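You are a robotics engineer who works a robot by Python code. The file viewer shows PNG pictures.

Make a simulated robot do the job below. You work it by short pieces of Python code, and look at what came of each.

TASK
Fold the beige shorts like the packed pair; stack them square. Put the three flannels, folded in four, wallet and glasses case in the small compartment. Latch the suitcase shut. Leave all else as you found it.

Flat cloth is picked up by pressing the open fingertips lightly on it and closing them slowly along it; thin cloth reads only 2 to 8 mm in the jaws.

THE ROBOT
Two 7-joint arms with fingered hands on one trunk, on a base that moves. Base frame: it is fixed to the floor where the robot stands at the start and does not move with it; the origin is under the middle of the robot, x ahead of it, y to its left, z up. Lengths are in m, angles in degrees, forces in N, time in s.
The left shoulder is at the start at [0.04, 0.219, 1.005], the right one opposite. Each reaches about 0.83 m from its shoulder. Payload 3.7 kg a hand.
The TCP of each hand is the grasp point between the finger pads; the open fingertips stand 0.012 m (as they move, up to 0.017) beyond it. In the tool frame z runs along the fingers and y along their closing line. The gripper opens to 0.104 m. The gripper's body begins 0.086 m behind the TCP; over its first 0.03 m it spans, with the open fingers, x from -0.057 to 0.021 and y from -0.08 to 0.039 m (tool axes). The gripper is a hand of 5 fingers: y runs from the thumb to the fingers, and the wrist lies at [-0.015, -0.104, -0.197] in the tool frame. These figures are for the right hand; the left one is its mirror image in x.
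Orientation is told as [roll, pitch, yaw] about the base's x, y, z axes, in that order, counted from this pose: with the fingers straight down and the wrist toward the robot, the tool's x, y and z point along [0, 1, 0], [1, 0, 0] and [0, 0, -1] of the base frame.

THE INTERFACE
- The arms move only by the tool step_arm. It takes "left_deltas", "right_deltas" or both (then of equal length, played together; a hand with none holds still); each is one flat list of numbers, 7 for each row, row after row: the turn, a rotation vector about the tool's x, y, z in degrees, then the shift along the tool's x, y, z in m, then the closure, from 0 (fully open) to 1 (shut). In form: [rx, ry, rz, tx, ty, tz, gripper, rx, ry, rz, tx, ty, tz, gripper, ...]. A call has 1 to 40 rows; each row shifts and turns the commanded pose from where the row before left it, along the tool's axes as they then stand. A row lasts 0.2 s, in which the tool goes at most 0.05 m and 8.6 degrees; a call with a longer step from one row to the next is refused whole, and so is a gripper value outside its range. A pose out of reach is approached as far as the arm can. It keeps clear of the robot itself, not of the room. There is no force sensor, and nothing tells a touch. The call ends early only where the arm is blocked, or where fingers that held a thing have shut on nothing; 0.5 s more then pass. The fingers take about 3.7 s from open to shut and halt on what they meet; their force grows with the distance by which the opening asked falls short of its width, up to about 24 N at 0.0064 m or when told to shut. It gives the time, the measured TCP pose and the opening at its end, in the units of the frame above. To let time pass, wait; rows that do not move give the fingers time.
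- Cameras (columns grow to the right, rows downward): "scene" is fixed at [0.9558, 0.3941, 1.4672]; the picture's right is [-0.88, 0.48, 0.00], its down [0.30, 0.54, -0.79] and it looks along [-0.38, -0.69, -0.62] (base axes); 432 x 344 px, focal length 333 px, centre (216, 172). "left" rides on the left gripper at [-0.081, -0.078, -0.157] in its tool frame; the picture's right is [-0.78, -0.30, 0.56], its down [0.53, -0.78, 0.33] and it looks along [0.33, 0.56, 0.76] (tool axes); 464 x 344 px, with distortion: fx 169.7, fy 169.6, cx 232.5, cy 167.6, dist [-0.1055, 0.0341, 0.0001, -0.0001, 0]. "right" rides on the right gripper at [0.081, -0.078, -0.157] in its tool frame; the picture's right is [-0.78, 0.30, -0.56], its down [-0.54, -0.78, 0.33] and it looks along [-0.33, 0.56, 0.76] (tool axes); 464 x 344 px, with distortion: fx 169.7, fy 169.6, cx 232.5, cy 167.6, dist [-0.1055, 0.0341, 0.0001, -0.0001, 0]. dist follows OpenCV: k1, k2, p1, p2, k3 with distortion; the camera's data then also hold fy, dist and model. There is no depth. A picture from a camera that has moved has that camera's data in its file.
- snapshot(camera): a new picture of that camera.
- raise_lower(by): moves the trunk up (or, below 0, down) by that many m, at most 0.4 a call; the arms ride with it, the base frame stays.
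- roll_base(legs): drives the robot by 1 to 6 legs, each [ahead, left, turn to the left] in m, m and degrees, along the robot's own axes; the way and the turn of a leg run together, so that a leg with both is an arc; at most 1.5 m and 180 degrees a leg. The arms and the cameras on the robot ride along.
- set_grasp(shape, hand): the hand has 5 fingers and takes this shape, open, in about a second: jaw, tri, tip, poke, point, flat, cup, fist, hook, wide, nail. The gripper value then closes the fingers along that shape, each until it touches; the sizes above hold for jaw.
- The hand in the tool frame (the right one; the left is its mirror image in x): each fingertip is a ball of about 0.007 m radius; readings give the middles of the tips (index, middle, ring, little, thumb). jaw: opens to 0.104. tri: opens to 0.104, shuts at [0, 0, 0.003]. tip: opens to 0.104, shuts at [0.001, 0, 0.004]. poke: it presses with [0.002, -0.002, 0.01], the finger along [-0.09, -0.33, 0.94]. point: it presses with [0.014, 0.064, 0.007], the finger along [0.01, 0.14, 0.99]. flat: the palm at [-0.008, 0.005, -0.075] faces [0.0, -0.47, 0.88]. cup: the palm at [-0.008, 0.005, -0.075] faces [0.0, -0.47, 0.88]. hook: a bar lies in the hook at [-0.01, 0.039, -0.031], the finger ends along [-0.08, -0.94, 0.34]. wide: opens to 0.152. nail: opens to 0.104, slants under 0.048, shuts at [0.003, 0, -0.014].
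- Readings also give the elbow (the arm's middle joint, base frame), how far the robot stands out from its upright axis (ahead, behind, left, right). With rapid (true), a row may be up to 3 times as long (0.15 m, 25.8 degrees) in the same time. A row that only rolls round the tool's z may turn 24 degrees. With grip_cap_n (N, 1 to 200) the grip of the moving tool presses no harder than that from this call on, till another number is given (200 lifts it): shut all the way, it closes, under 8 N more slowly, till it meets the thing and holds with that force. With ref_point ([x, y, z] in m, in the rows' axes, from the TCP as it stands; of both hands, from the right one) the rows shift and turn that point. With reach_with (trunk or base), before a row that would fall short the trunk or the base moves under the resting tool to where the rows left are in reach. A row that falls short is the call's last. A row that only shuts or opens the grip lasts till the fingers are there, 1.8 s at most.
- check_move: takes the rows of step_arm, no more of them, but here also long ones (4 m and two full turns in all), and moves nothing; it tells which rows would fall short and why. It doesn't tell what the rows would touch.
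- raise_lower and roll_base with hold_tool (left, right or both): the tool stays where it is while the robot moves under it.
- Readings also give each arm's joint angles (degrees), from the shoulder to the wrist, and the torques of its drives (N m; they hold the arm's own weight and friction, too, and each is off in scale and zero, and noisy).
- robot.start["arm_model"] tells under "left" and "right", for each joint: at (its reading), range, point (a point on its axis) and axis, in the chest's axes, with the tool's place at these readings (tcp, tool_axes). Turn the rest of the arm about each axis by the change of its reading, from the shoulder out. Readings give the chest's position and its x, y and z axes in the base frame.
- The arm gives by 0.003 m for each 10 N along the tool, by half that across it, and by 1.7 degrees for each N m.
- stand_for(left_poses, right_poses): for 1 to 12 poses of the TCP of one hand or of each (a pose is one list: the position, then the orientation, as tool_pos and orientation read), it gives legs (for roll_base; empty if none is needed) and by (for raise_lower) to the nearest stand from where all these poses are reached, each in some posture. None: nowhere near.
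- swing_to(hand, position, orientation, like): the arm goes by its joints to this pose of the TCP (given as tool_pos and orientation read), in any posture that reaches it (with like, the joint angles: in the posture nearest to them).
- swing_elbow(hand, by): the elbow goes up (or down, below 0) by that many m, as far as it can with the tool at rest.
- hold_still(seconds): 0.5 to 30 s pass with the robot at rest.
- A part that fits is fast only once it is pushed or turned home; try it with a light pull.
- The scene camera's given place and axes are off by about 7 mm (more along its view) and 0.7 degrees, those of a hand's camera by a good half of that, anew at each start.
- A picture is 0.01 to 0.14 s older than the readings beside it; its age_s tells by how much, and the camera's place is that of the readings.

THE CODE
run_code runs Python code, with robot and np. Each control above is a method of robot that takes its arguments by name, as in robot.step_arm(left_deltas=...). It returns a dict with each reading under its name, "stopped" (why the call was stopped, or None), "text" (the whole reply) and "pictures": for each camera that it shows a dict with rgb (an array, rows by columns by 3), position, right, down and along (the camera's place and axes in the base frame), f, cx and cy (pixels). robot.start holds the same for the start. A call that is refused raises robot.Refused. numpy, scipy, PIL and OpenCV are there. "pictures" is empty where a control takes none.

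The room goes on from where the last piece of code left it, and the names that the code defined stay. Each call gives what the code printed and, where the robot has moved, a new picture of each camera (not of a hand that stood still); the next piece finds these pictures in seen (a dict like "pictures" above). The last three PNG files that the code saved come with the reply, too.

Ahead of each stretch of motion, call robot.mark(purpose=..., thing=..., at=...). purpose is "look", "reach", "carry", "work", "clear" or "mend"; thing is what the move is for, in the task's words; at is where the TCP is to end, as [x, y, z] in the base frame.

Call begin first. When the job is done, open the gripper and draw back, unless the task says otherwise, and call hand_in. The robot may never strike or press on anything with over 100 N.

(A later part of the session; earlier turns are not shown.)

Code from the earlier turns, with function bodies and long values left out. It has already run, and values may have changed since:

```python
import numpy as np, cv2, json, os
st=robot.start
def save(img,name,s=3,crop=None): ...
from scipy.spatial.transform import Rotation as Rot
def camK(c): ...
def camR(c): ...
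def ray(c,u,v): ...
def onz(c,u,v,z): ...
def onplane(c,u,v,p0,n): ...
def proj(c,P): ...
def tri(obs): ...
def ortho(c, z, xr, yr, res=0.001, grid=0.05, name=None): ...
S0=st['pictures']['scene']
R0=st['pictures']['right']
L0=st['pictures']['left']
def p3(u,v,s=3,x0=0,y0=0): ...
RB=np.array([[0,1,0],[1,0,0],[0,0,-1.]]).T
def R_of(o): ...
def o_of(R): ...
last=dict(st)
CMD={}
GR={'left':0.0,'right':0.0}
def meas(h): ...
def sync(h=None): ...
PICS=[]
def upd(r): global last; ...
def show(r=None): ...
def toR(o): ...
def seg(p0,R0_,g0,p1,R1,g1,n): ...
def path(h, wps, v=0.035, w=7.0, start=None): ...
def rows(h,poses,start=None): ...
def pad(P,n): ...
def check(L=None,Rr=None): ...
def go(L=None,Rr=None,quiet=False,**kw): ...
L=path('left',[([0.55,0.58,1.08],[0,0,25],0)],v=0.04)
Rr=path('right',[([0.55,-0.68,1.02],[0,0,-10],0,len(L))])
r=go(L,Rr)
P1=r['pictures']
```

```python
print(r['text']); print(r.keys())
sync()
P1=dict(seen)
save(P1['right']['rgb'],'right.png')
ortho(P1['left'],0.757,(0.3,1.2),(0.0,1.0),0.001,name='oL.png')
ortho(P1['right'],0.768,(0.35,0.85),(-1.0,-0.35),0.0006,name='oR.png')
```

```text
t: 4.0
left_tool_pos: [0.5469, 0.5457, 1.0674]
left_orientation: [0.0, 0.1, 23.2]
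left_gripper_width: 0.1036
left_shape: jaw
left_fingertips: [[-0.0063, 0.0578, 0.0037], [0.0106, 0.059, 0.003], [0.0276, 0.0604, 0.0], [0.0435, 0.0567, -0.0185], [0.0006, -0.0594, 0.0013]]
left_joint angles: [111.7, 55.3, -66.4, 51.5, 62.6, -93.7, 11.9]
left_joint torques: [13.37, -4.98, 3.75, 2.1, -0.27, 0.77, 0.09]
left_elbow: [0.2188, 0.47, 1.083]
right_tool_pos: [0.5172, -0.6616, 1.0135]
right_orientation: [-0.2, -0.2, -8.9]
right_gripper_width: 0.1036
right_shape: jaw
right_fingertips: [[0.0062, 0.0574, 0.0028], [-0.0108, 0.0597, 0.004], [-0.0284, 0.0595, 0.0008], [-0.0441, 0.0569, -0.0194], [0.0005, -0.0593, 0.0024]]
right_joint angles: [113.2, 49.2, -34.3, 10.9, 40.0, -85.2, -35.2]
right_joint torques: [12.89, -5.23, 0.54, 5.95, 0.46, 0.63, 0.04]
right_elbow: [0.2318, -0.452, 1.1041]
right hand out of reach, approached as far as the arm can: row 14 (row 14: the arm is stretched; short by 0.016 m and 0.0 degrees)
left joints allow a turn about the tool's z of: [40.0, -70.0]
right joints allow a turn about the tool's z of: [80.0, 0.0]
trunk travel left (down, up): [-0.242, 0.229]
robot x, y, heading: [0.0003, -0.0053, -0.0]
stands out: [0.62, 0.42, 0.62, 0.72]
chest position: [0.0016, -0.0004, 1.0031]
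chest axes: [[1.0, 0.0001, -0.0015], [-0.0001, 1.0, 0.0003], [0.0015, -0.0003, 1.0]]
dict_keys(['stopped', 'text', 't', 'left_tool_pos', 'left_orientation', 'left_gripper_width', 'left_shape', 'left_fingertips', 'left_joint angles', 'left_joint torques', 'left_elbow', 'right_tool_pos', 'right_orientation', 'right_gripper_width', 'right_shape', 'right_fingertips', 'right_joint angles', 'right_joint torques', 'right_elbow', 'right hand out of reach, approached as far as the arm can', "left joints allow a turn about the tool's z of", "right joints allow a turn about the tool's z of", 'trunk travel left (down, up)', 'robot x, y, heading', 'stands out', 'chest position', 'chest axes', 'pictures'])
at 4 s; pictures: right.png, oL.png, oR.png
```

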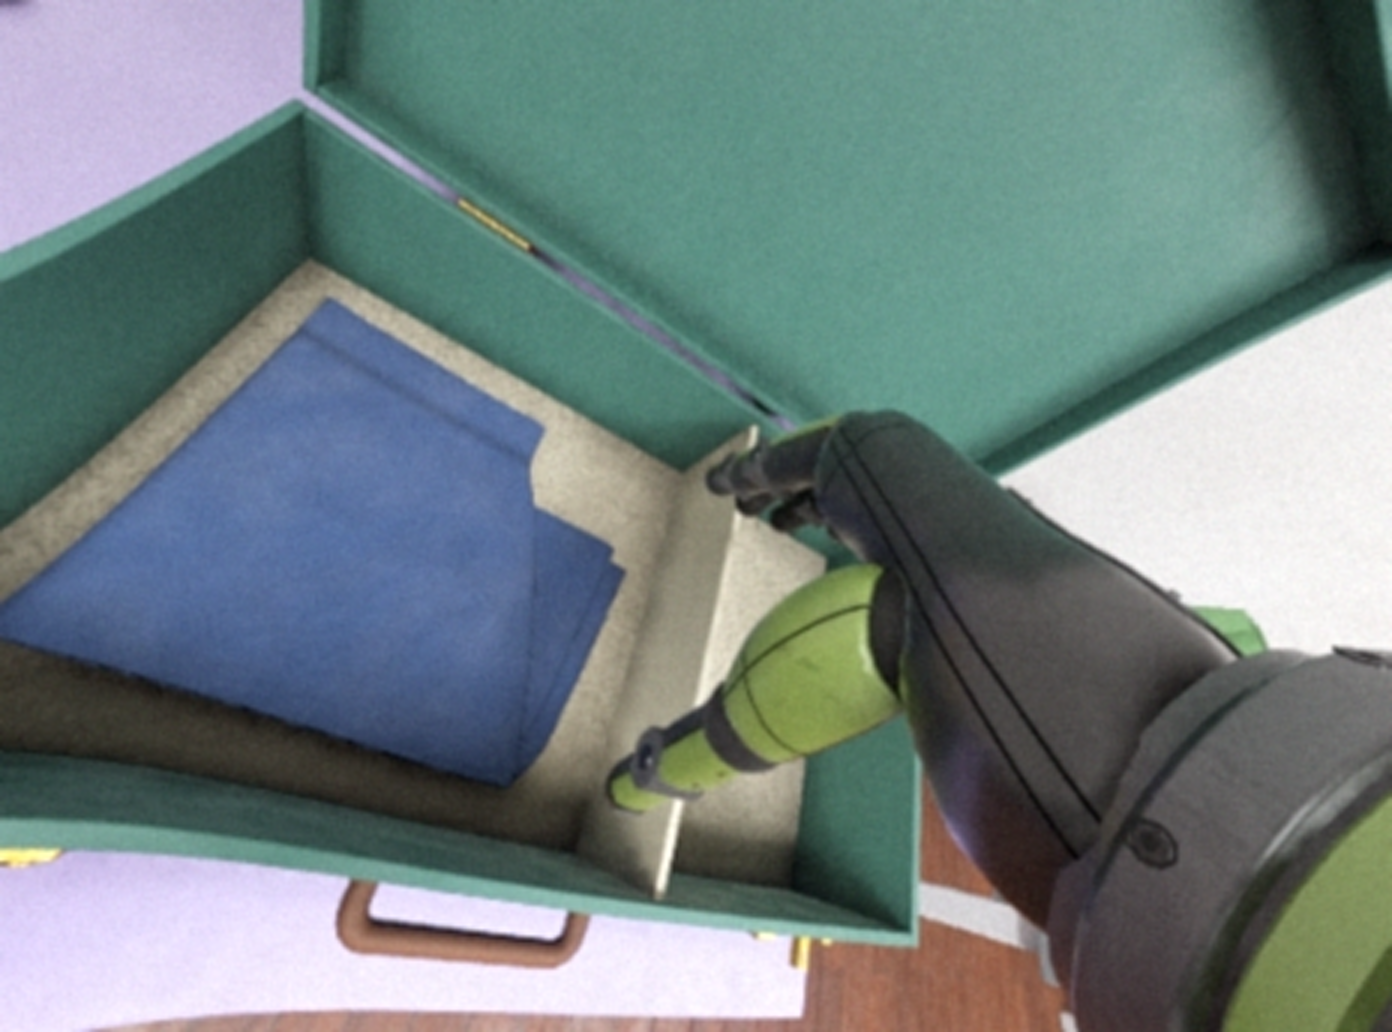

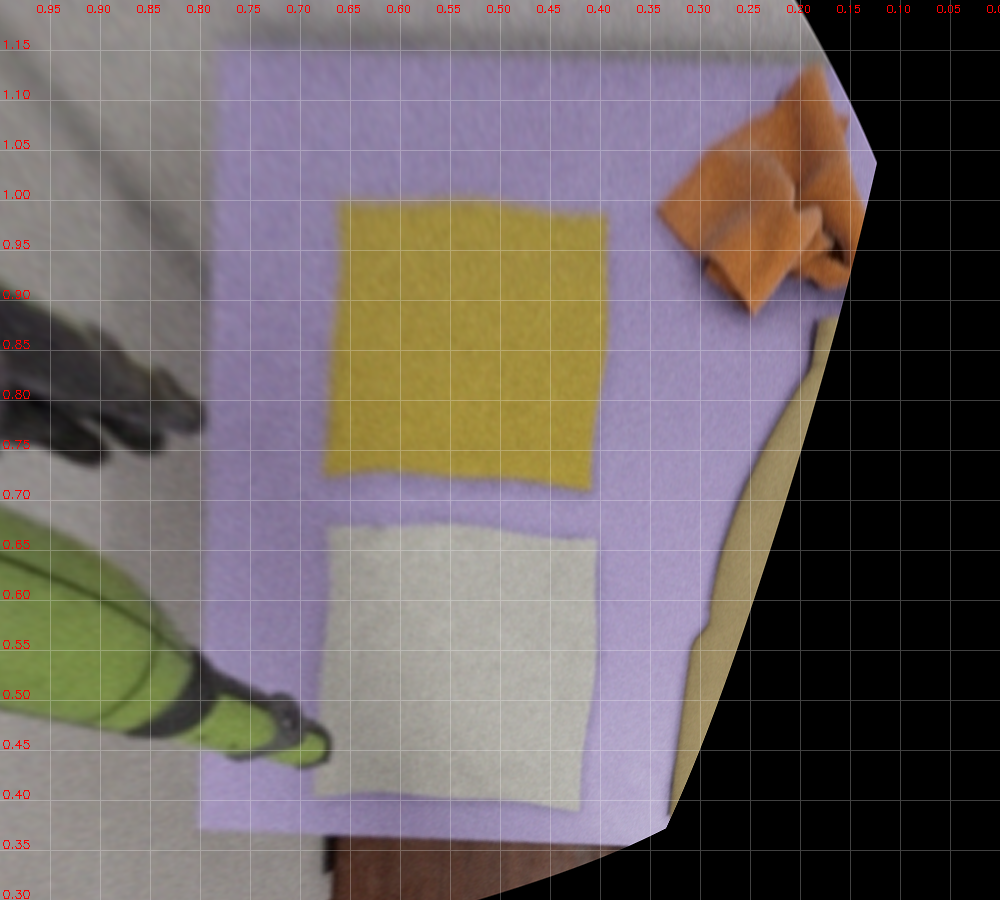

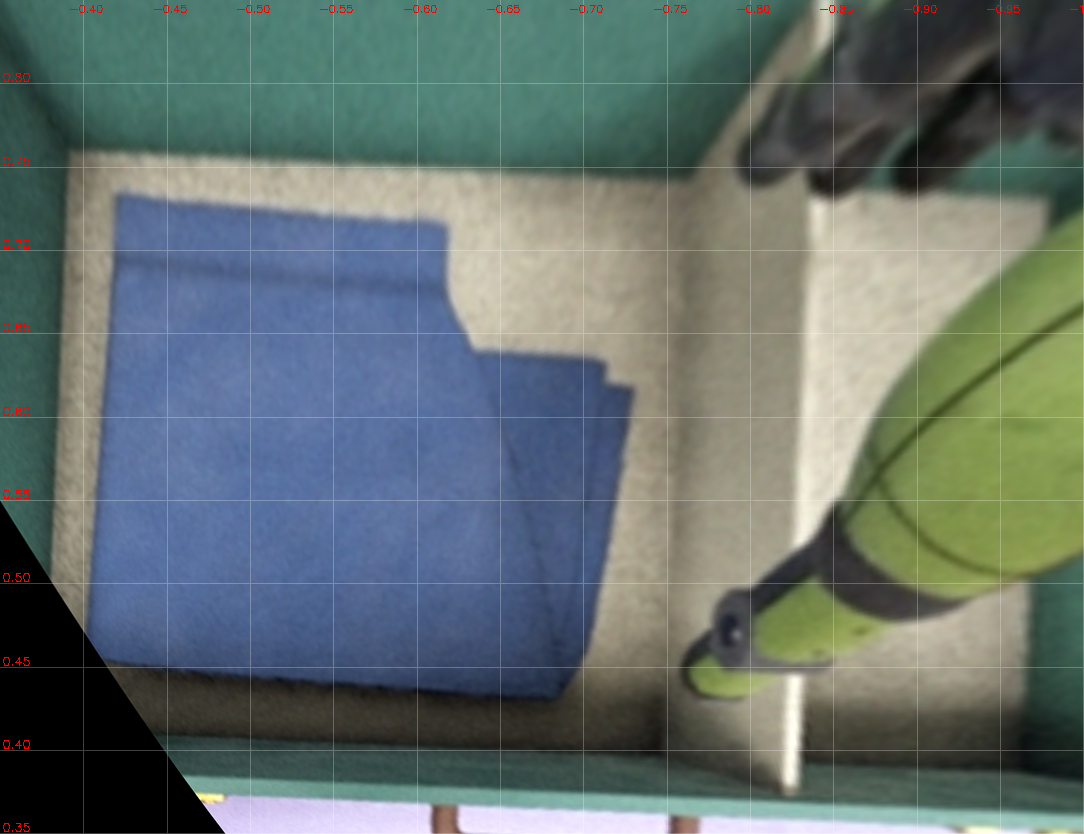

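```python
R1=P1['right'];L1=P1['left'];S1=P1['scene']
print('blue waist L',tri([(R0,*p3(580,415,8,150,20)),(R1,*p3(329,297))]))
print('blue waist R',tri([(R0,*p3(893,712,8,150,20)),(R1,*p3(545,427)),(S0,*p3(213,610,9,115,85))]))
print('blue hem',tri([(R1,*p3(626,571)),(S0,*p3(310,462,9,115,85))]))
print('blue notch',tri([(R1,*p3(534,506)),(S0,*p3(358,545,9,115,85)),(R0,*p3(888,845,8,150,20))]))
print('floor back-left',tri([(R0,*p3(538,355,8,150,20)),(R1,*p3(313,259))]))
print('floor back-div',tri([(R0,*p3(1098,873,8,150,20)),(R1,*p3(683,469))]))
print('top back-left',tri([(R0,*p3(693,72,8,150,20)),(R1,*p3(298,99)),(S0,*p3(420,492))]))
print('top front-right',tri([(R1,*p3(918,945)),(S0,*p3(533,223))]))
print('div front',tri([(R1,*p3(660,895)),(S0,*p3(590,286))]))
print('white corner',tri([(L0,*p3(455,977)),(L1,373,303)]))
AM=st['arm_model']
def fk(h,q):
    m=AM[h]; T=np.eye(4); pts=[];ax=[]
    for i in range(7):
        a=np.array(m['axis'][i]);a=a/np.linalg.norm(a);p=np.array(m['point'][i])
        pts.append(T[:3,:3]@p+T[:3,3]);ax.append(T[:3,:3]@a)
        Ri=Rot.from_rotvec(a*np.radians(q[i]-m['at'][i])).as_matrix()
        Ti=np.eye(4);Ti[:3,:3]=Ri;Ti[:3,3]=p-Ri@p;T=T@Ti
    return T[:3,:3]@np.array(m['tcp'])+T[:3,3],T[:3,:3]@np.array(m['tool_axes']).T,np.array(pts),np.array(ax)
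for h in ['left','right']:
    p,R,pts,ax=fk(h,last[h+'_joint angles']); print(p+np.array(last['chest position']),o_of(R)); print(pts)
save(S1['rgb'],'scene.png',3)
```

```text
blue waist L (array([ 0.7139, -0.432 ,  0.7952]), [0.0017, 0.0017])
blue waist R (array([ 0.7202, -0.6213,  0.7753]), [0.0066, 0.0084, 0.004])
blue hem (array([ 0.6342, -0.7458,  0.7456]), [0.0085, 0.0085])
blue notch (array([ 0.6479, -0.6419,  0.7702]), [0.0109, 0.0068, 0.0061])
floor back-left (array([ 0.7466, -0.4028,  0.7845]), [0.0015, 0.0015])
floor back-div (array([ 0.7331, -0.7591,  0.785 ]), [0.0041, 0.0041])
top back-left (array([ 0.7755, -0.3884,  0.8957]), [0.0066, 0.0077, 0.0036])
top front-right (array([ 0.3714, -1.0461,  0.8495]), [0.0087, 0.0087])
div front (array([ 0.4027, -0.7677,  0.8664]), [0.0098, 0.0098])
white corner (array([0.3906, 0.4216, 0.7677]), [0.0009, 0.0009])
[0.5471 0.5478 1.0681] [-0.1893 -0.0099 23.1964]
[[0.0401 0.1523 0.0003]
 [0.0401 0.2209 0.0002]
 [0.0904 0.2991 0.0201]
 [0.219  0.4714 0.0796]
 [0.2917 0.5005 0.1347]
 [0.4433 0.5214 0.2621]
 [0.4738 0.5343 0.2182]]
[ 0.5171 -0.66    1.0161] [-0.2998 -0.2417 -8.863 ]
[[ 0.0401 -0.1489  0.0008]
 [ 0.04   -0.2174  0.001 ]
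 [ 0.0973 -0.2894  0.0255]
 [ 0.2319 -0.45    0.1015]
 [ 0.2893 -0.5232  0.1245]
 [ 0.4093 -0.6572  0.2099]
 [ 0.4421 -0.6626  0.1662]]
at 4 s; pictures: scene.png
```

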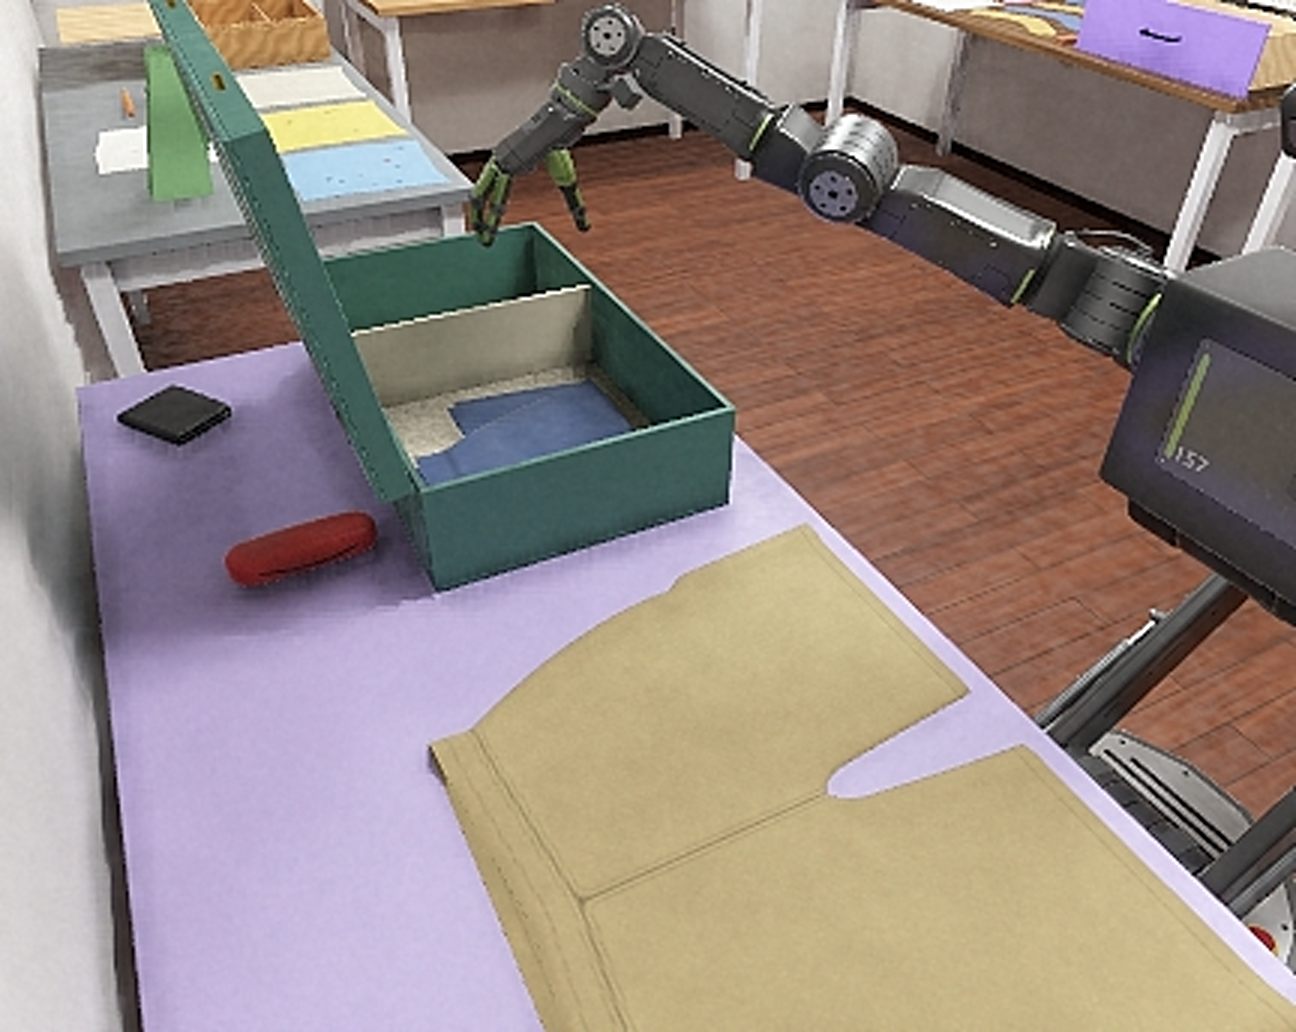

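```python
from scipy.optimize import least_squares
IM={'S':('scene',S0),'R0':('right',R0),'R1':('right',R1),'L0':('left',L0),'L1':('left',L1)}
OBS=[]
def ob(name,*a):
    for k,u,v in a: OBS.append((name,k,u,v))
q3=lambda k,u,v,*a:(k,)+p3(u,v,*a)
ob('hemRO',q3('S',808,524),q3('R0',320,343))
ob('waistR',q3('S',428,745),q3('R0',537,48),q3('L0',880,130))
ob('crotch',q3('S',828,793),q3('L0',828,523))
ob('hemLI',q3('S',1025,744),q3('L0',912,878))
ob('hemRI',q3('S',970,692),q3('L0',1060,837))
ob('seam',q3('S',584,901),q3('L0',722,314))
ob('FLT',q3('S',734,408),q3('R0',514,243))
ob('FLB',q3('S',728,503),q3('R0',467,367))
ob('BLT',q3('S',420,492),q3('R0',693,72,8,150,20),q3('R1',298,99))
ob('FRT',q3('S',533,223),q3('R1',918,945))
ob('divF',q3('S',590,286),q3('R1',660,895))
ob('divB',q3('R0',1293,750,8,150,20),q3('R1',755,428))
ob('bwL',q3('R0',580,415,8,150,20),q3('R1',329,297))
ob('bwR',q3('R0',893,712,8,150,20),q3('R1',545,427))
ob('bhem',q3('R1',626,571),q3('S',310,462,9,115,85))
ob('bnotch',q3('R1',534,506),q3('S',358,545,9,115,85),q3('R0',888,845,8,150,20))
ob('flBL',q3('R0',538,355,8,150,20),q3('R1',313,259))
ob('flBD',q3('R0',1098,873,8,150,20),q3('R1',683,469))
ob('white',q3('L0',455,977),('L1',373,303))
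ob('hingeL',q3('R0',886,272,8,150,20),q3('R1',460,202))
ob('hingeR',q3('R0',980,365,8,150,20),q3('R1',530,247))
# known points: fingertips
KN=[]
def tips(rd,h):
    return np.array(rd[h+'_tool_pos'])+np.array(rd[h+'_fingertips'])@R_of(rd[h+'_orientation']).T
for rd,nm in [(st,'0'),(last,'1')]:
    for h in ['left','right']:
        T=tips(rd,h); print(nm,h,'scene px3',(proj(S0,T)+0.5)*3-0.5)
print('R0',(proj(R0,tips(st,'right'))+.5)*3-.5); print('L0',(proj(L0,tips(st,'left'))+.5)*3-.5)
save(S0['rgb'],'a.png',10,(230,50,300,105));save(S0['rgb'],'b.png',10,(280,200,340,255));save(S1['rgb'],'c.png',10,(145,40,210,90))
```

```text
0 left scene px3 [[ 893.6034  690.6509]
 [ 907.3255  705.8207]
 [ 921.9609  719.604 ]
 [ 945.8072  715.6738]
 [1016.7028  641.5066]]
0 right scene px3 [[762.2308 272.6343]
 [752.7497 268.6197]
 [745.1704 260.6851]
 [741.1304 239.7517]
 [838.661  252.4871]]
1 left scene px3 [[2120.8656 1664.419 ]
 [2223.855  1731.7403]
 [2345.4398 1805.7153]
 [2535.4496 1855.769 ]
 [2055.5457 1262.7932]]
1 right scene px3 [[499.1808 235.9186]
 [494.0381 231.7135]
 [490.6264 223.5435]
 [488.2572 201.8428]
 [594.1344 221.0791]]
R0 [[722.4126 475.9386]
 [750.8157 493.9859]
 [783.4769 512.689 ]
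 [839.1377 521.5739]
 [637.3277 758.1186]]
L0 [[675.6548 476.853 ]
 [645.331  495.0858]
 [612.9739 510.5501]
 [560.0754 522.7216]
 [755.0327 761.7153]]
at 4 s; pictures: a.png, b.png, c.png
```

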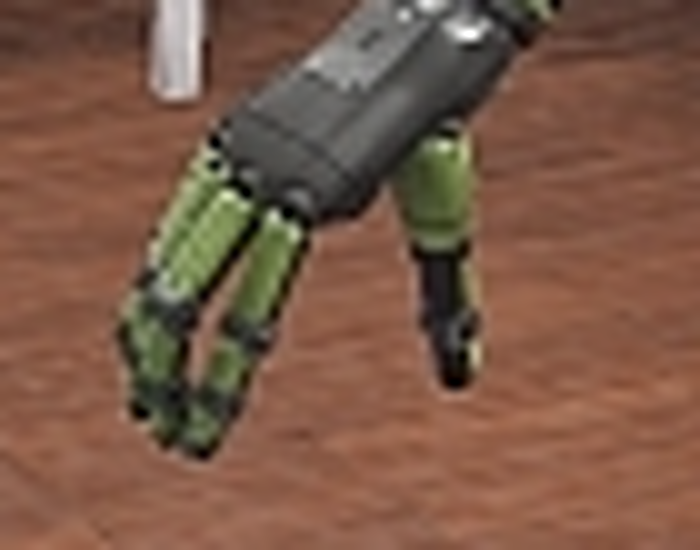

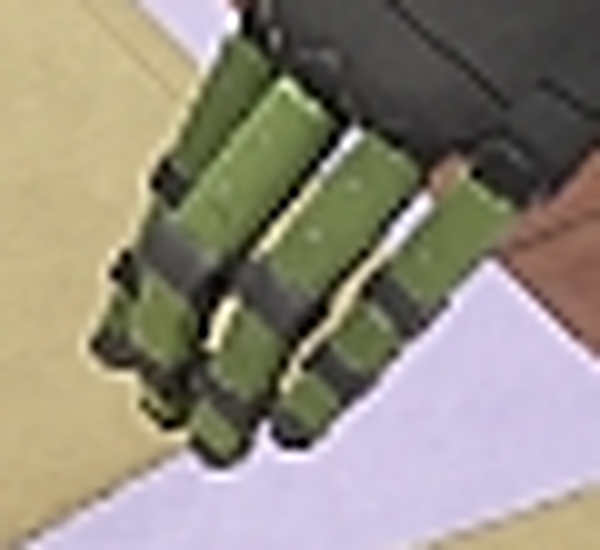

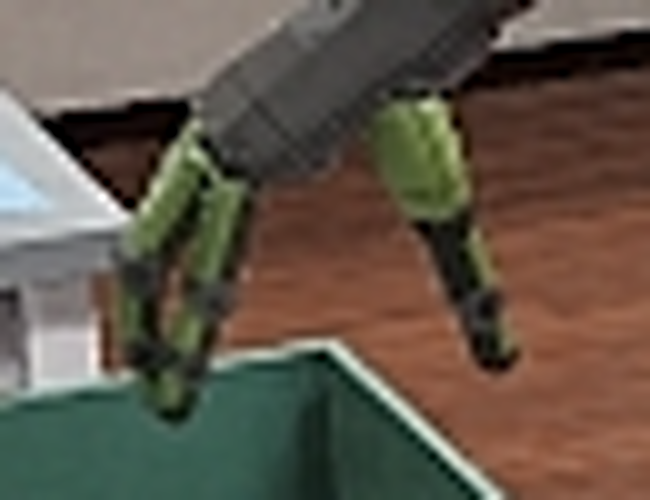

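```python
RD1=dict(last)
KN=[]
T=tips(st,'right');KN+=[(T[4],'S',*p3(455,372,10,230,50),0.8),(T[0],'S',*p3(200,440,10,230,50),0.8),(T[0],'R0',*p3(728,480),1.5),(T[4],'R0',*p3(634,786),2.0)]
T=tips(st,'left');KN+=[(T[0],'S',*p3(115,345,10,280,200),1),(T[1],'S',*p3(165,405,10,280,200),1),(T[2],'S',*p3(222,440,10,280,200),1),(T[3],'S',*p3(295,425,10,280,200),1),(T[0],'L0',*p3(660,472),1.5),(T[4],'L0',*p3(748,766),2.0)]
T=tips(RD1,'right');KN+=[(T[4],'S',*p3(495,352,10,145,40),0.8),(T[0],'S',*p3(172,403,10,145,40),0.8)]
CAL={k:np.zeros(6) for k in ['scene','left','right']}
def corr(c,x,dp=0):
    R=camR(c); R2=R@Rot.from_rotvec(x[3:]).as_matrix()
    d=dict(c); d['position']=np.array(c['position'])+R@x[:3]+dp; d['right'],d['down'],d['along']=R2.T; return d
PLANE={'hemRO':.002,'hemLI':.002,'hemRI':.002,'FLB':0,'crotch':0.003,'white':0.002}
SAME=[['FLT','BLT','FRT'],['flBL','flBD'],['divF','divB']]
def BA(verbose=True):
    global ZT,PT
    names=sorted({o[0] for o in OBS}); keys=[k for k in IM if k!='S']
    x0=[np.zeros(18),np.zeros(6*len(keys)),[0.757]]
    for n in names:
        oo=[(IM[k][1],u,v) for m,k,u,v in OBS if m==n]; x0.append(tri(oo)[0] if len(oo)>1 else onz(*oo[0],0.757))
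    x0=np.concatenate(x0); nb=19+6*len(keys)
    def unpack(x):
        cal=dict(scene=x[:6],left=x[6:12],right=x[12:18]); cams={'S':corr(IM['S'][1],cal['scene'])}
        for i,k in enumerate(keys): cams[k]=corr(IM[k][1],cal[IM[k][0]]+x[18+6*i:24+6*i])
        return cal,cams,{n:x[nb+3*i:nb+3*i+3] for i,n in enumerate(names)}
    def res(x):
        cal,cams,P=unpack(x); r=[cal['scene']/np.array([.006,.006,.01,.012,.012,.012]),cal['left']/np.array([.004]*3+[.008]*3),cal['right']/np.array([.004]*3+[.008]*3),(x[18:nb-1].reshape(-1,6)/np.array([.002]*3+[.003]*3)).ravel()]
        for n,k,u,v in OBS: r.append((proj(cams[k],P[n])[0]-[u,v])/0.6)
        for p,k,u,v,s in KN: r.append((proj(cams[k],p)[0]-[u,v])/s)
        r.append([(P[n][2]-x[nb-1]-dz)/0.0015 for n,dz in PLANE.items() if n in P])
        for g in SAME: r.append([(P[n][2]-P[g[0]][2])/0.001 for n in g[1:]])
        return np.concatenate(r)
    s=least_squares(res,x0,loss='soft_l1',x_scale=0.005); cal,cams,P=unpack(s.x)
    for k in cal: CAL[k]=cal[k].copy()
    ZT=s.x[nb-1]; PT=P
    if verbose:
        print('cost',s.cost,'table z',ZT)
        for k in cal: print(k,cal[k][:3],np.degrees(cal[k][3:]))
        for n in names: print(n,P[n],[ (k,np.round(proj(cams[k],P[n])[0]-[u,v],1).tolist()) for m,k,u,v in OBS if m==n])
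    return cams
CAMS=BA()
def C(name,c=None): return corr(c if c is not None else seen[name],CAL[name])
ortho(C('scene',S1),ZT+0.003,(0.3,1.15),(-0.65,0.4),0.001,name='oS.png')
ortho(C('left',L1),ZT+0.002,(0.3,1.2),(0.0,1.0),0.001,name='oL.png')
ortho(C('left',L0),ZT+0.003,(0.3,1.15),(-0.4,0.65),0.001,name='oL0.png')
```

```text
cost 16.53140221290166 table z 0.7665728565230204
scene [ 0.0021 -0.0038  0.0035] [ 0.2418  0.7315 -0.4922]
left [ 0.003  -0.0002  0.0016] [-0.5297  0.1306  0.3084]
right [ 0.0006 -0.0024  0.0075] [ 0.1829 -0.5023 -0.4334]
BLT [ 0.7633 -0.3887  0.8963] [('S', [-0.3, -0.1]), ('R0', [-0.4, 0.7]), ('R1', [-0.1, -0.1])]
FLB [ 0.4098 -0.3779  0.7664] [('S', [-0.1, -0.1]), ('R0', [-0.1, -0.0])]
FLT [ 0.4103 -0.3774  0.896 ] [('S', [0.4, -0.0]), ('R0', [0.2, -0.1])]
FRT [ 0.3906 -0.9627  0.8959] [('S', [0.4, -0.1]), ('R1', [0.1, -0.1])]
bhem [ 0.6244 -0.731   0.7626] [('R1', [0.2, -0.1]), ('S', [0.3, 0.1])]
bnotch [ 0.6375 -0.6324  0.7793] [('R1', [0.3, 0.2]), ('S', [0.2, 0.3]), ('R0', [-0.0, -0.5])]
bwL [ 0.7233 -0.4267  0.783 ] [('R0', [-0.1, -0.2]), ('R1', [0.1, 0.1])]
bwR [ 0.7086 -0.6138  0.7829] [('R0', [0.2, 0.4]), ('R1', [-0.2, -0.2])]
crotch [0.5561 0.0077 0.7688] [('S', [-0.3, -0.6]), ('L0', [-0.3, 0.2])]
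divB [ 0.7362 -0.7579  0.8877] [('R0', [0.0, 0.8]), ('R1', [-0.1, -0.3])]
divF [ 0.4066 -0.748   0.8876] [('S', [-0.6, -0.5]), ('R1', [-0.2, 0.1])]
flBD [ 0.7467 -0.7582  0.7716] [('R0', [-0.2, -0.4]), ('R1', [0.2, 0.2])]
flBL [ 0.7566 -0.3965  0.7716] [('R0', [-0.1, -0.2]), ('R1', [0.1, 0.1])]
hemLI [0.3709 0.0509 0.769 ] [('S', [-0.2, 0.2]), ('L0', [0.0, 0.1])]
hemRI [ 0.3686 -0.0183  0.7687] [('S', [0.5, 0.1]), ('L0', [0.1, -0.2])]
hemRO [ 0.3566 -0.2988  0.7693] [('S', [-1.0, 0.2]), ('R0', [-0.3, 0.2])]
hingeL [ 0.7643 -0.4893  0.8958] [('R0', [-0.0, -0.1]), ('R1', [0.0, 0.0])]
hingeR [ 0.7625 -0.5414  0.8967] [('R0', [0.0, 0.0]), ('R1', [-0.0, -0.0])]
seam [ 0.781  -0.0003  0.7672] [('S', [-0.1, -0.1]), ('L0', [-0.1, 0.2])]
waistR [ 0.8363 -0.1957  0.7709] [('S', [0.2, 0.3]), ('R0', [0.3, -0.2]), ('L0', [0.2, -0.1])]
white [0.3875 0.4192 0.7682] [('L0', [-0.1, -0.0]), ('L1', [0.0, 0.0])]
at 4 s; pictures: oS.png, oL.png, oL0.png
```

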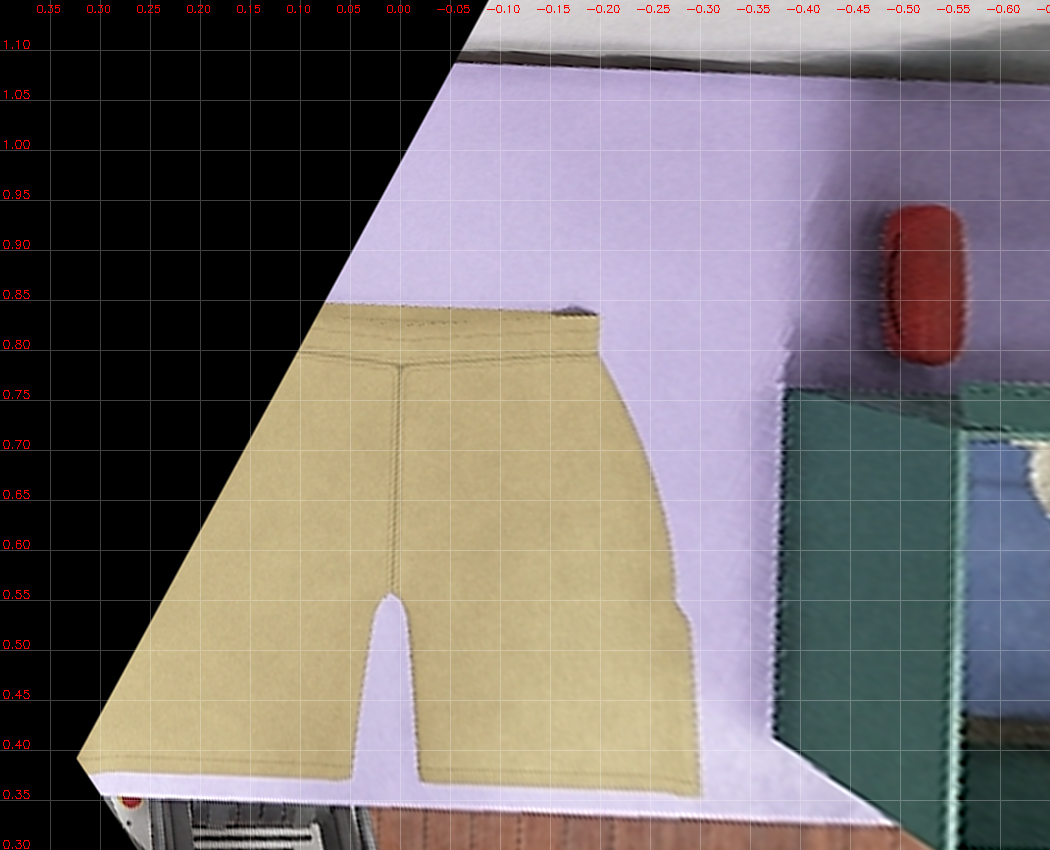

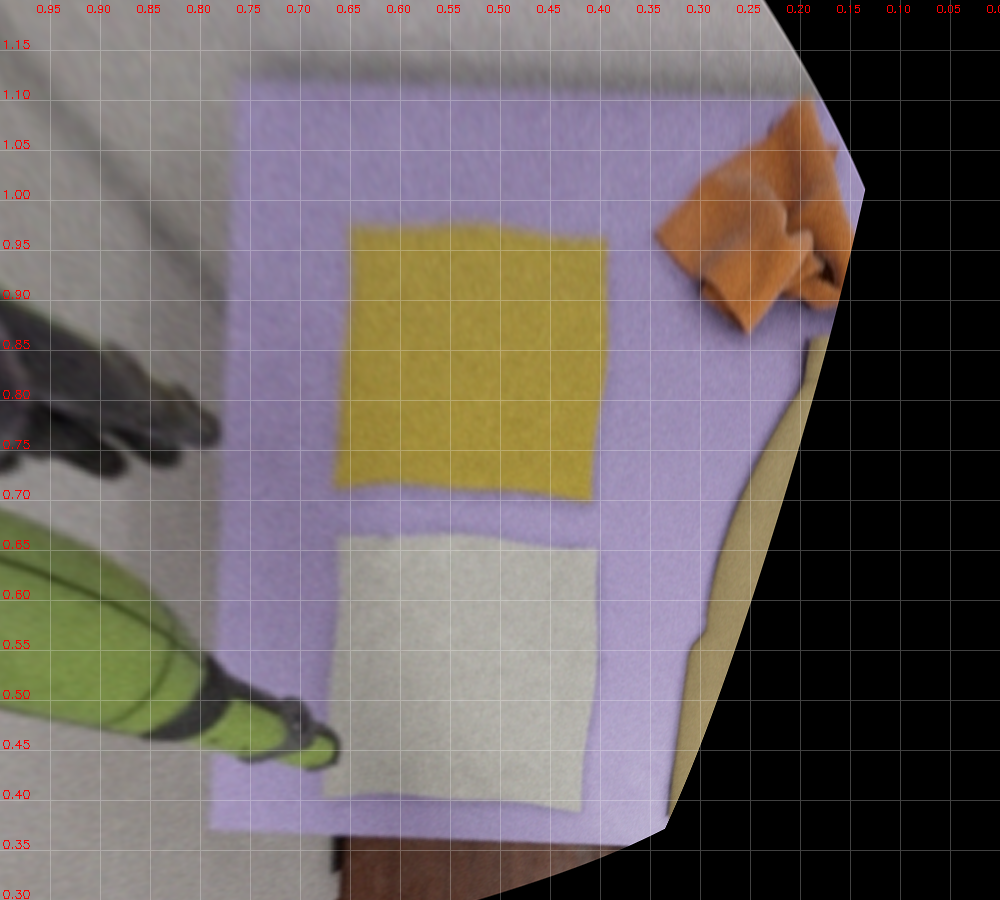

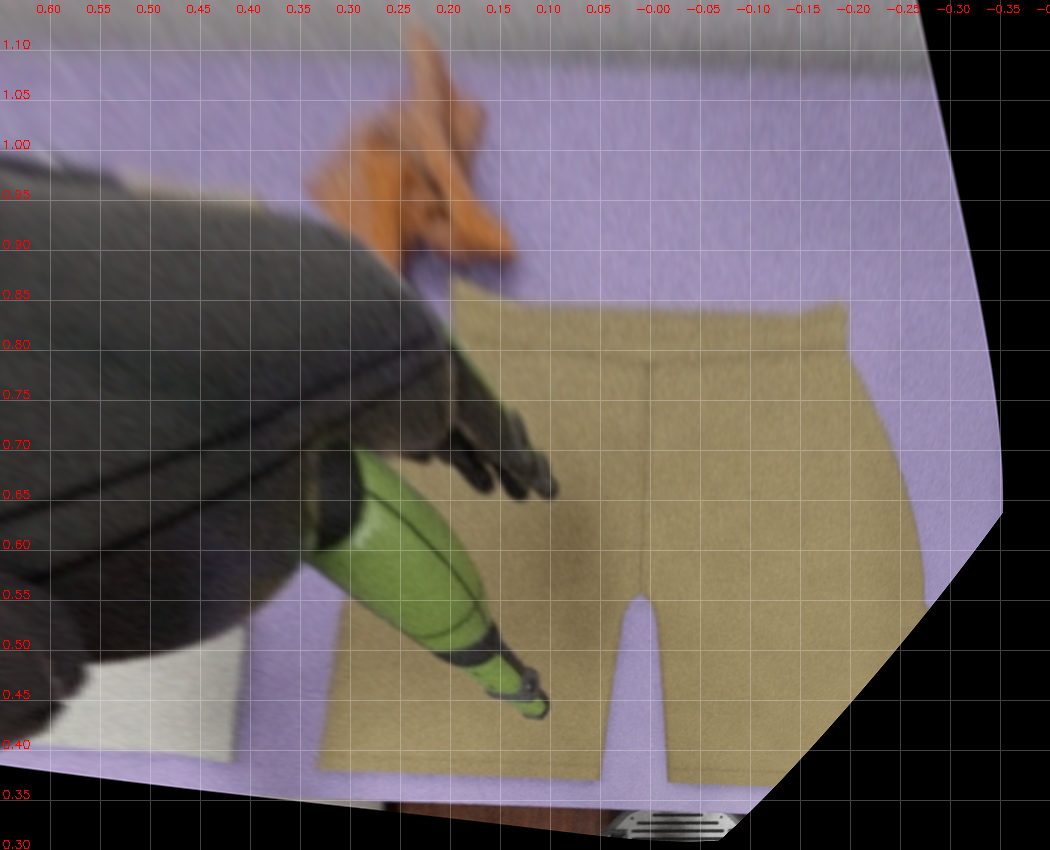

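```python
Sc=C('scene',S1)
print('chest corner',onplane(Sc,*p3(1100,472),[0,0.13,0],[0,1,0]),onplane(Sc,*p3(1100,472),[0,-0.13,0],[0,1,0]),onplane(Sc,*p3(1172,268),[0,-0.13,0],[0,1,0]))
Lc=C('left',L1)
print('left wall foot',onz(Lc,257,300,0),onz(Lc,256,325,0))
def Rz(a): return Rot.from_euler('z',a,degrees=True).as_matrix()
def basepose(): return np.array(last['robot x, y, heading'],float)
def tobase(P,B,dz=0):
    # poses P as seen from stand B (trunk dz) -> equivalent poses from the present stand
    b=basepose(); Rm=Rz(b[2]-B[2])
    return [(Rm@(p-np.array([B[0],B[1],dz]))+np.array([b[0],b[1],0]),Rm@R,g) for p,R,g in P]
def W(p,o,g=0): return (np.array(p,float),toR(o),g)
def vcheck(B,dz,L=None,Rr=None,verbose=True):
    kw={}; n=max(len(L or []),len(Rr or []))
    if L: kw['left_deltas']=rows('left',tobase(pad(L,n),B,dz))
    if Rr: kw['right_deltas']=rows('right',tobase(pad(Rr,n),B,dz))
    r=robot.check_move(**kw)
    t=' | '.join(l for l in r['text'].split('\n') if 'fingertips' not in l)
    if verbose: print(B,dz,t[:600])
    return t
def ik(h,p,R,B,zc,q0,it=60,wq=0.02):
    # p,R in base frame; B stand; zc chest height
    Rb=Rz(B[2]); pc=Rb.T@(np.array(p)-np.array([B[0],B[1],zc])); Rc=Rb.T@R
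    lim=np.array(AM[h]['range']); q=np.array(q0,float); mid=lim.mean(1); half=(lim[:,1]-lim[:,0])/2
    for i in range(it):
        pp,RR,pts,ax=fk(h,q); e=np.r_[pc-pp,0.3*Rot.from_matrix(Rc@RR.T).as_rotvec()]
        J=np.vstack([np.cross(ax,pp-pts).T,0.3*ax.T]); Jp=J.T@np.linalg.inv(J@J.T+1e-4*np.eye(6))
        g=-((q-mid)/half)**3*wq*(i<it-10)
        dq=np.degrees(Jp@e+(np.eye(7)-Jp@J)@g*5); dq*=min(1,15/max(1e-9,abs(dq).max()))
        q=np.clip(q+dq,lim[:,0]+1,lim[:,1]-1)
    pp,RR,pts,ax=fk(h,q)
    return q,np.linalg.norm(pc-pp)+0.3*np.linalg.norm(Rot.from_matrix(Rc@RR.T).as_rotvec()),pts@Rb.T+np.array([B[0],B[1],zc])
for B in [(0.10,0.10,20),(0.12,0.05,25),(0.14,0.05,30)]:
  for dz in [0.05,0.12]:
    vcheck(B,dz,[W([0.45,0.33,0.9],[0,0,-5]),W([0.41,0.31,0.78],[0,0,-5]),W([0.405,0.17,0.93],[0,0,-5])],[W([0.78,0.12,0.9],[0,0,0]),W([0.815,0.178,0.78],[0,0,0]),W([0.81,0.09,0.88],[0,0,0])])
for B in [(0.12,-0.45,35),(0.14,-0.52,42),(0.16,-0.55,50)]:
  for dz in [0.05,0.12]:
    vcheck(B,dz,[W([0.42,-0.1,0.95],[0,0,10]),W([0.40,-0.14,0.93],[0,0,10]),W([0.39,-0.28,0.79],[20,0,0])],[W([0.78,-0.12,0.9],[0,0,20]),W([0.805,-0.09,0.88],[0,0,20]),W([0.80,-0.177,0.79],[30,0,10])])
```

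```text
chest corner [0.5303 0.13   1.1669] [ 0.1101 -0.13    0.8665] [ 0.111  -0.13    1.0949]
left wall foot [0.0781 1.0395 0.    ] [-0.0687  1.0486  0.    ]
(0.1, 0.1, 20) 0.05 every row is in reach
(0.1, 0.1, 20) 0.12 every row is in reach
(0.12, 0.05, 25) 0.05 every row is in reach
(0.12, 0.05, 25) 0.12 every row is in reach
(0.14, 0.05, 30) 0.05 every row is in reach
(0.14, 0.05, 30) 0.12 every row is in reach
(0.12, -0.45, 35) 0.05 right hand would fall short: row 2 (row 2: the arm is stretched; short by 0.028 m and 0.0 degrees; another posture of the arm reaches the last pose; with reach_with the robot looks for a place from which the rows are in reach)
(0.12, -0.45, 35) 0.12 right hand would fall short: row 2 (row 2: the arm is stretched; short by 0.028 m and 0.0 degrees; another posture of the arm reaches the last pose; with reach_with the robot looks for a place from which the rows are in reach)
(0.14, -0.52, 42) 0.05 right hand would fall short: row 2, 3 (row 2: the arm is stretched; short by 0.043 m and 0.0 degrees; another posture of the arm reaches the last pose; with reach_with the robot looks for a place from which the rows are in reach)
(0.14, -0.52, 42) 0.12 right hand would fall short: row 2, 3 (row 2: joint 4 at its end (1 is at the shoulder); short by 0.042 m and 0.0 degrees; another posture of the arm reaches the last pose; with reach_with the robot looks for a place from which the rows are in reach)
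(0.16, -0.55, 50) 0.05 right hand would fall short: row 2 (row 2: the arm is stretched; short by 0.022 m and 0.0 degrees; another posture of the arm reaches the last pose; with reach_with the robot looks for a place from which the rows are in reach)
(0.16, -0.55, 50) 0.12 right hand would fall short: row 2 (row 2: the arm is stretched; short by 0.022 m and 0.0 degrees; another posture of the arm reaches the last pose; with reach_with the robot looks for a place from which the rows are in reach)
at 4 s; pictures: scene
```

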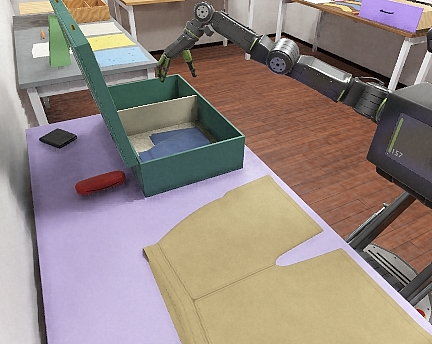

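```python
def go(L=None,Rr=None,quiet=False,chk=True,**kw):
    n=max(len(L or []),len(Rr or []))
    P={}
    if L: P['left']=pad(L,n)
    if Rr: P['right']=pad(Rr,n)
    if chk:
        idx=list(range(n)) if n<=40 else list(np.unique(np.linspace(0,n-1,40).round().astype(int)))
        t=robot.check_move(**{h+'_deltas':rows(h,[P[h][i] for i in idx]) for h in P})['text']
        if 'every row is in reach' not in t: raise RuntimeError('CHECK: '+t[:700])
    for i in range(0,n,40):
        a={h+'_deltas':rows(h,P[h][i:i+40]) for h in P}
        r=upd(robot.step_arm(**a,**kw))
        for h in P:
            e=P[h][i:i+40][-1]; CMD[h]=(e[0],e[1]); GR[h]=float(np.clip(e[2],0,1))
        odd=[k+': '+str(r[k]) for k in r if k not in st and 'joints allow' not in k]
        if r['stopped'] or any('out of reach' in k for k in odd):
            print('STOPPED',r['stopped'],odd); show(r); sync(); raise RuntimeError('stopped')
        if odd: print(odd)
    if not quiet:
        show(r)
        for h in P: print(h,'err',meas(h)[0]-P[h][-1][0],'tips',r[h+'_fingertips'],'tq',r[h+'_joint torques'])
    return r
def leg_to(B,b=None):
    # one arc leg from stand b to stand B (way and turn run together)
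    b=basepose() if b is None else b; d=(Rz(-b[2])@np.array([B[0]-b[0],B[1]-b[1],0]))[:2]; th=np.radians(B[2]-b[2])
    if abs(th)>1e-4:
        V=np.array([[np.sin(th),-(1-np.cos(th))],[1-np.cos(th),np.sin(th)]])/th; d=np.linalg.solve(V,d)
    return [float(d[0]),float(d[1]),float(np.degrees(th))]
def roll(Bs,**kw):
    if np.ndim(Bs)==1: Bs=[Bs]
    legs=[];b=basepose()
    for B in Bs: legs.append(leg_to(B,b)); b=np.array(B,float)
    r=upd(robot.roll_base(legs=legs,**kw)); sync(); show(r); return r
def trunk(by,**kw):
    r=upd(robot.raise_lower(by=by,**kw)); sync(); return r
B1=(0.13,0.10,20)
for B in [(0.16,-0.30,35),(0.16,-0.36,35)]:
    vcheck(B,0.1,[W([0.44,-0.1,0.95],[0,0,10]),W([0.43,-0.14,0.96],[0,0,10]),W([0.42,-0.28,0.79],[20,0,0])],[W([0.78,-0.12,0.9],[0,0,20]),W([0.785,-0.10,0.89],[0,0,20]),W([0.775,-0.177,0.79],[30,0,0])])
print(R_of([20,0,0])[:,2])
robot.mark(purpose='reach',thing='the beige shorts',at=[0.425,0.311,0.87])
trunk(0.1)
tl=tobase([W([0.425,0.311,0.88],[0,0,-5],0.5)],B1)[0]; tr=tobase([W([0.80,0.177,0.88],[0,0,-2],0.5)],B1)[0]
L=path('left',[tl+(16,)]);Rr=path('right',[([0.58,-0.38,1.05],[0,0,-15],0.3,8),tr+(8,)])
go(L,Rr)
roll(B1)
```

```text
(0.16, -0.3, 35) 0.1 left hand would fall short: row 3 (row 3: the arm would meet the robot's body; short by 0.058 m and 5.0 degrees; the last pose is in reach with the trunk moved by 0.1 m; with reach_with the robot looks for a place from which the rows are in reach)
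(0.16, -0.36, 35) 0.1 every row is in reach
[ 0.      0.342  -0.9397]
t 10.4 stopped: None
left [0.35   0.0912 0.8815] [-0.1, 0.0, -25.0] w 0.0512 q [74.7, 47.7, -81.2, 143.1, 47.1, -83.0, 69.3] elb [0.2609, 0.4411, 1.0489]
right [ 0.6542 -0.1617  0.8805] [-0.3, 0.0, -21.7] w 0.0521 q [63.7, 16.4, -46.4, 72.1, 20.8, -91.1, 53.3] elb [0.3229, -0.295, 0.9821]
base [0.0003, -0.0053, -0.0] chest [0.0025, 0.0003, 1.1057] [-0.342, 0.129]
left err [ 0.0003 -0.0009  0.0015] tips [[-0.0058, 0.0311, 0.0041], [0.012, 0.0332, 0.0039], [0.027, 0.0338, -0.0003], [0.0432, 0.035, -0.0124], [0.0002, -0.0334, 0.003]] tq [10.41, 0.59, 4.79, 1.02, -0.76, 0.33, 0.07]
right err [-0.002   0.0004  0.0005] tips [[0.006, 0.033, 0.0048], [-0.0109, 0.0328, 0.0042], [-0.0272, 0.0329, 0.0003], [-0.0434, 0.0355, -0.0122], [-0.0008, -0.0341, 0.0027]] tq [18.9, 0.66, 3.74, 4.0, -0.67, 0.48, 0.0]
t 12.5 stopped: None
left [0.4261 0.314  0.881 ] [-0.1, 0.0, -4.8] w 0.0512 q [74.7, 47.7, -81.2, 143.2, 47.1, -83.0, 69.3] elb [0.222, 0.6113, 1.0491]
right [0.7996 0.1814 0.8805] [-0.2, -0.1, -1.5] w 0.0521 q [63.7, 16.5, -46.3, 72.2, 20.8, -91.0, 53.4] elb [0.5341, -0.058, 0.9822]
base [0.1294, 0.1055, 20.4] chest [0.1317, 0.1085, 1.1059] [-0.343, 0.128]
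at 13 s; pictures: scene, right, left
```

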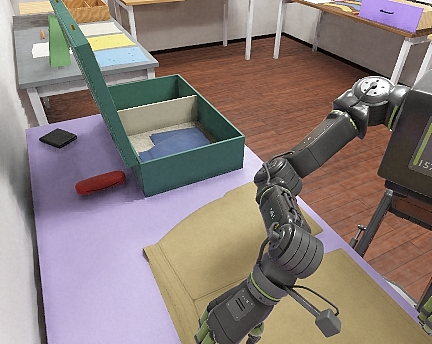

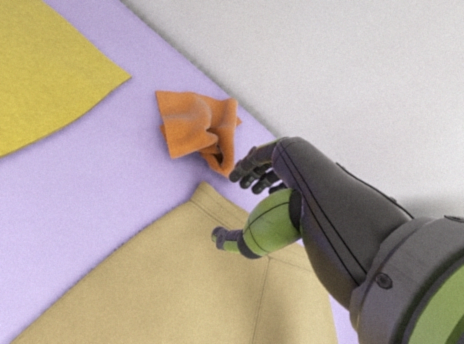

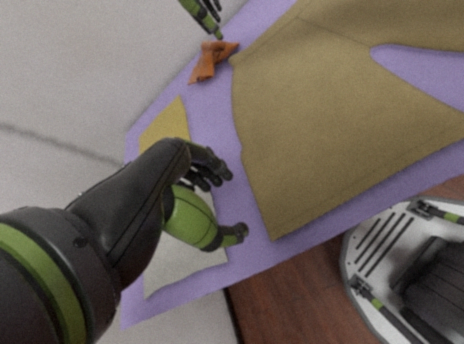

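```python
P2=dict(seen);RD2=dict(last)
ortho(C('right'),ZT+0.003,(0.65,1.15),(-0.05,0.5),0.0005,name='oR.png')
ortho(C('left'),ZT+0.003,(0.3,0.7),(0.0,0.55),0.0005,name='oL.png')
save(seen['right']['rgb'],'right.png',6,(130,70,300,220))
```

```text
at 13 s; pictures: oR.png, oL.png, right.png
```

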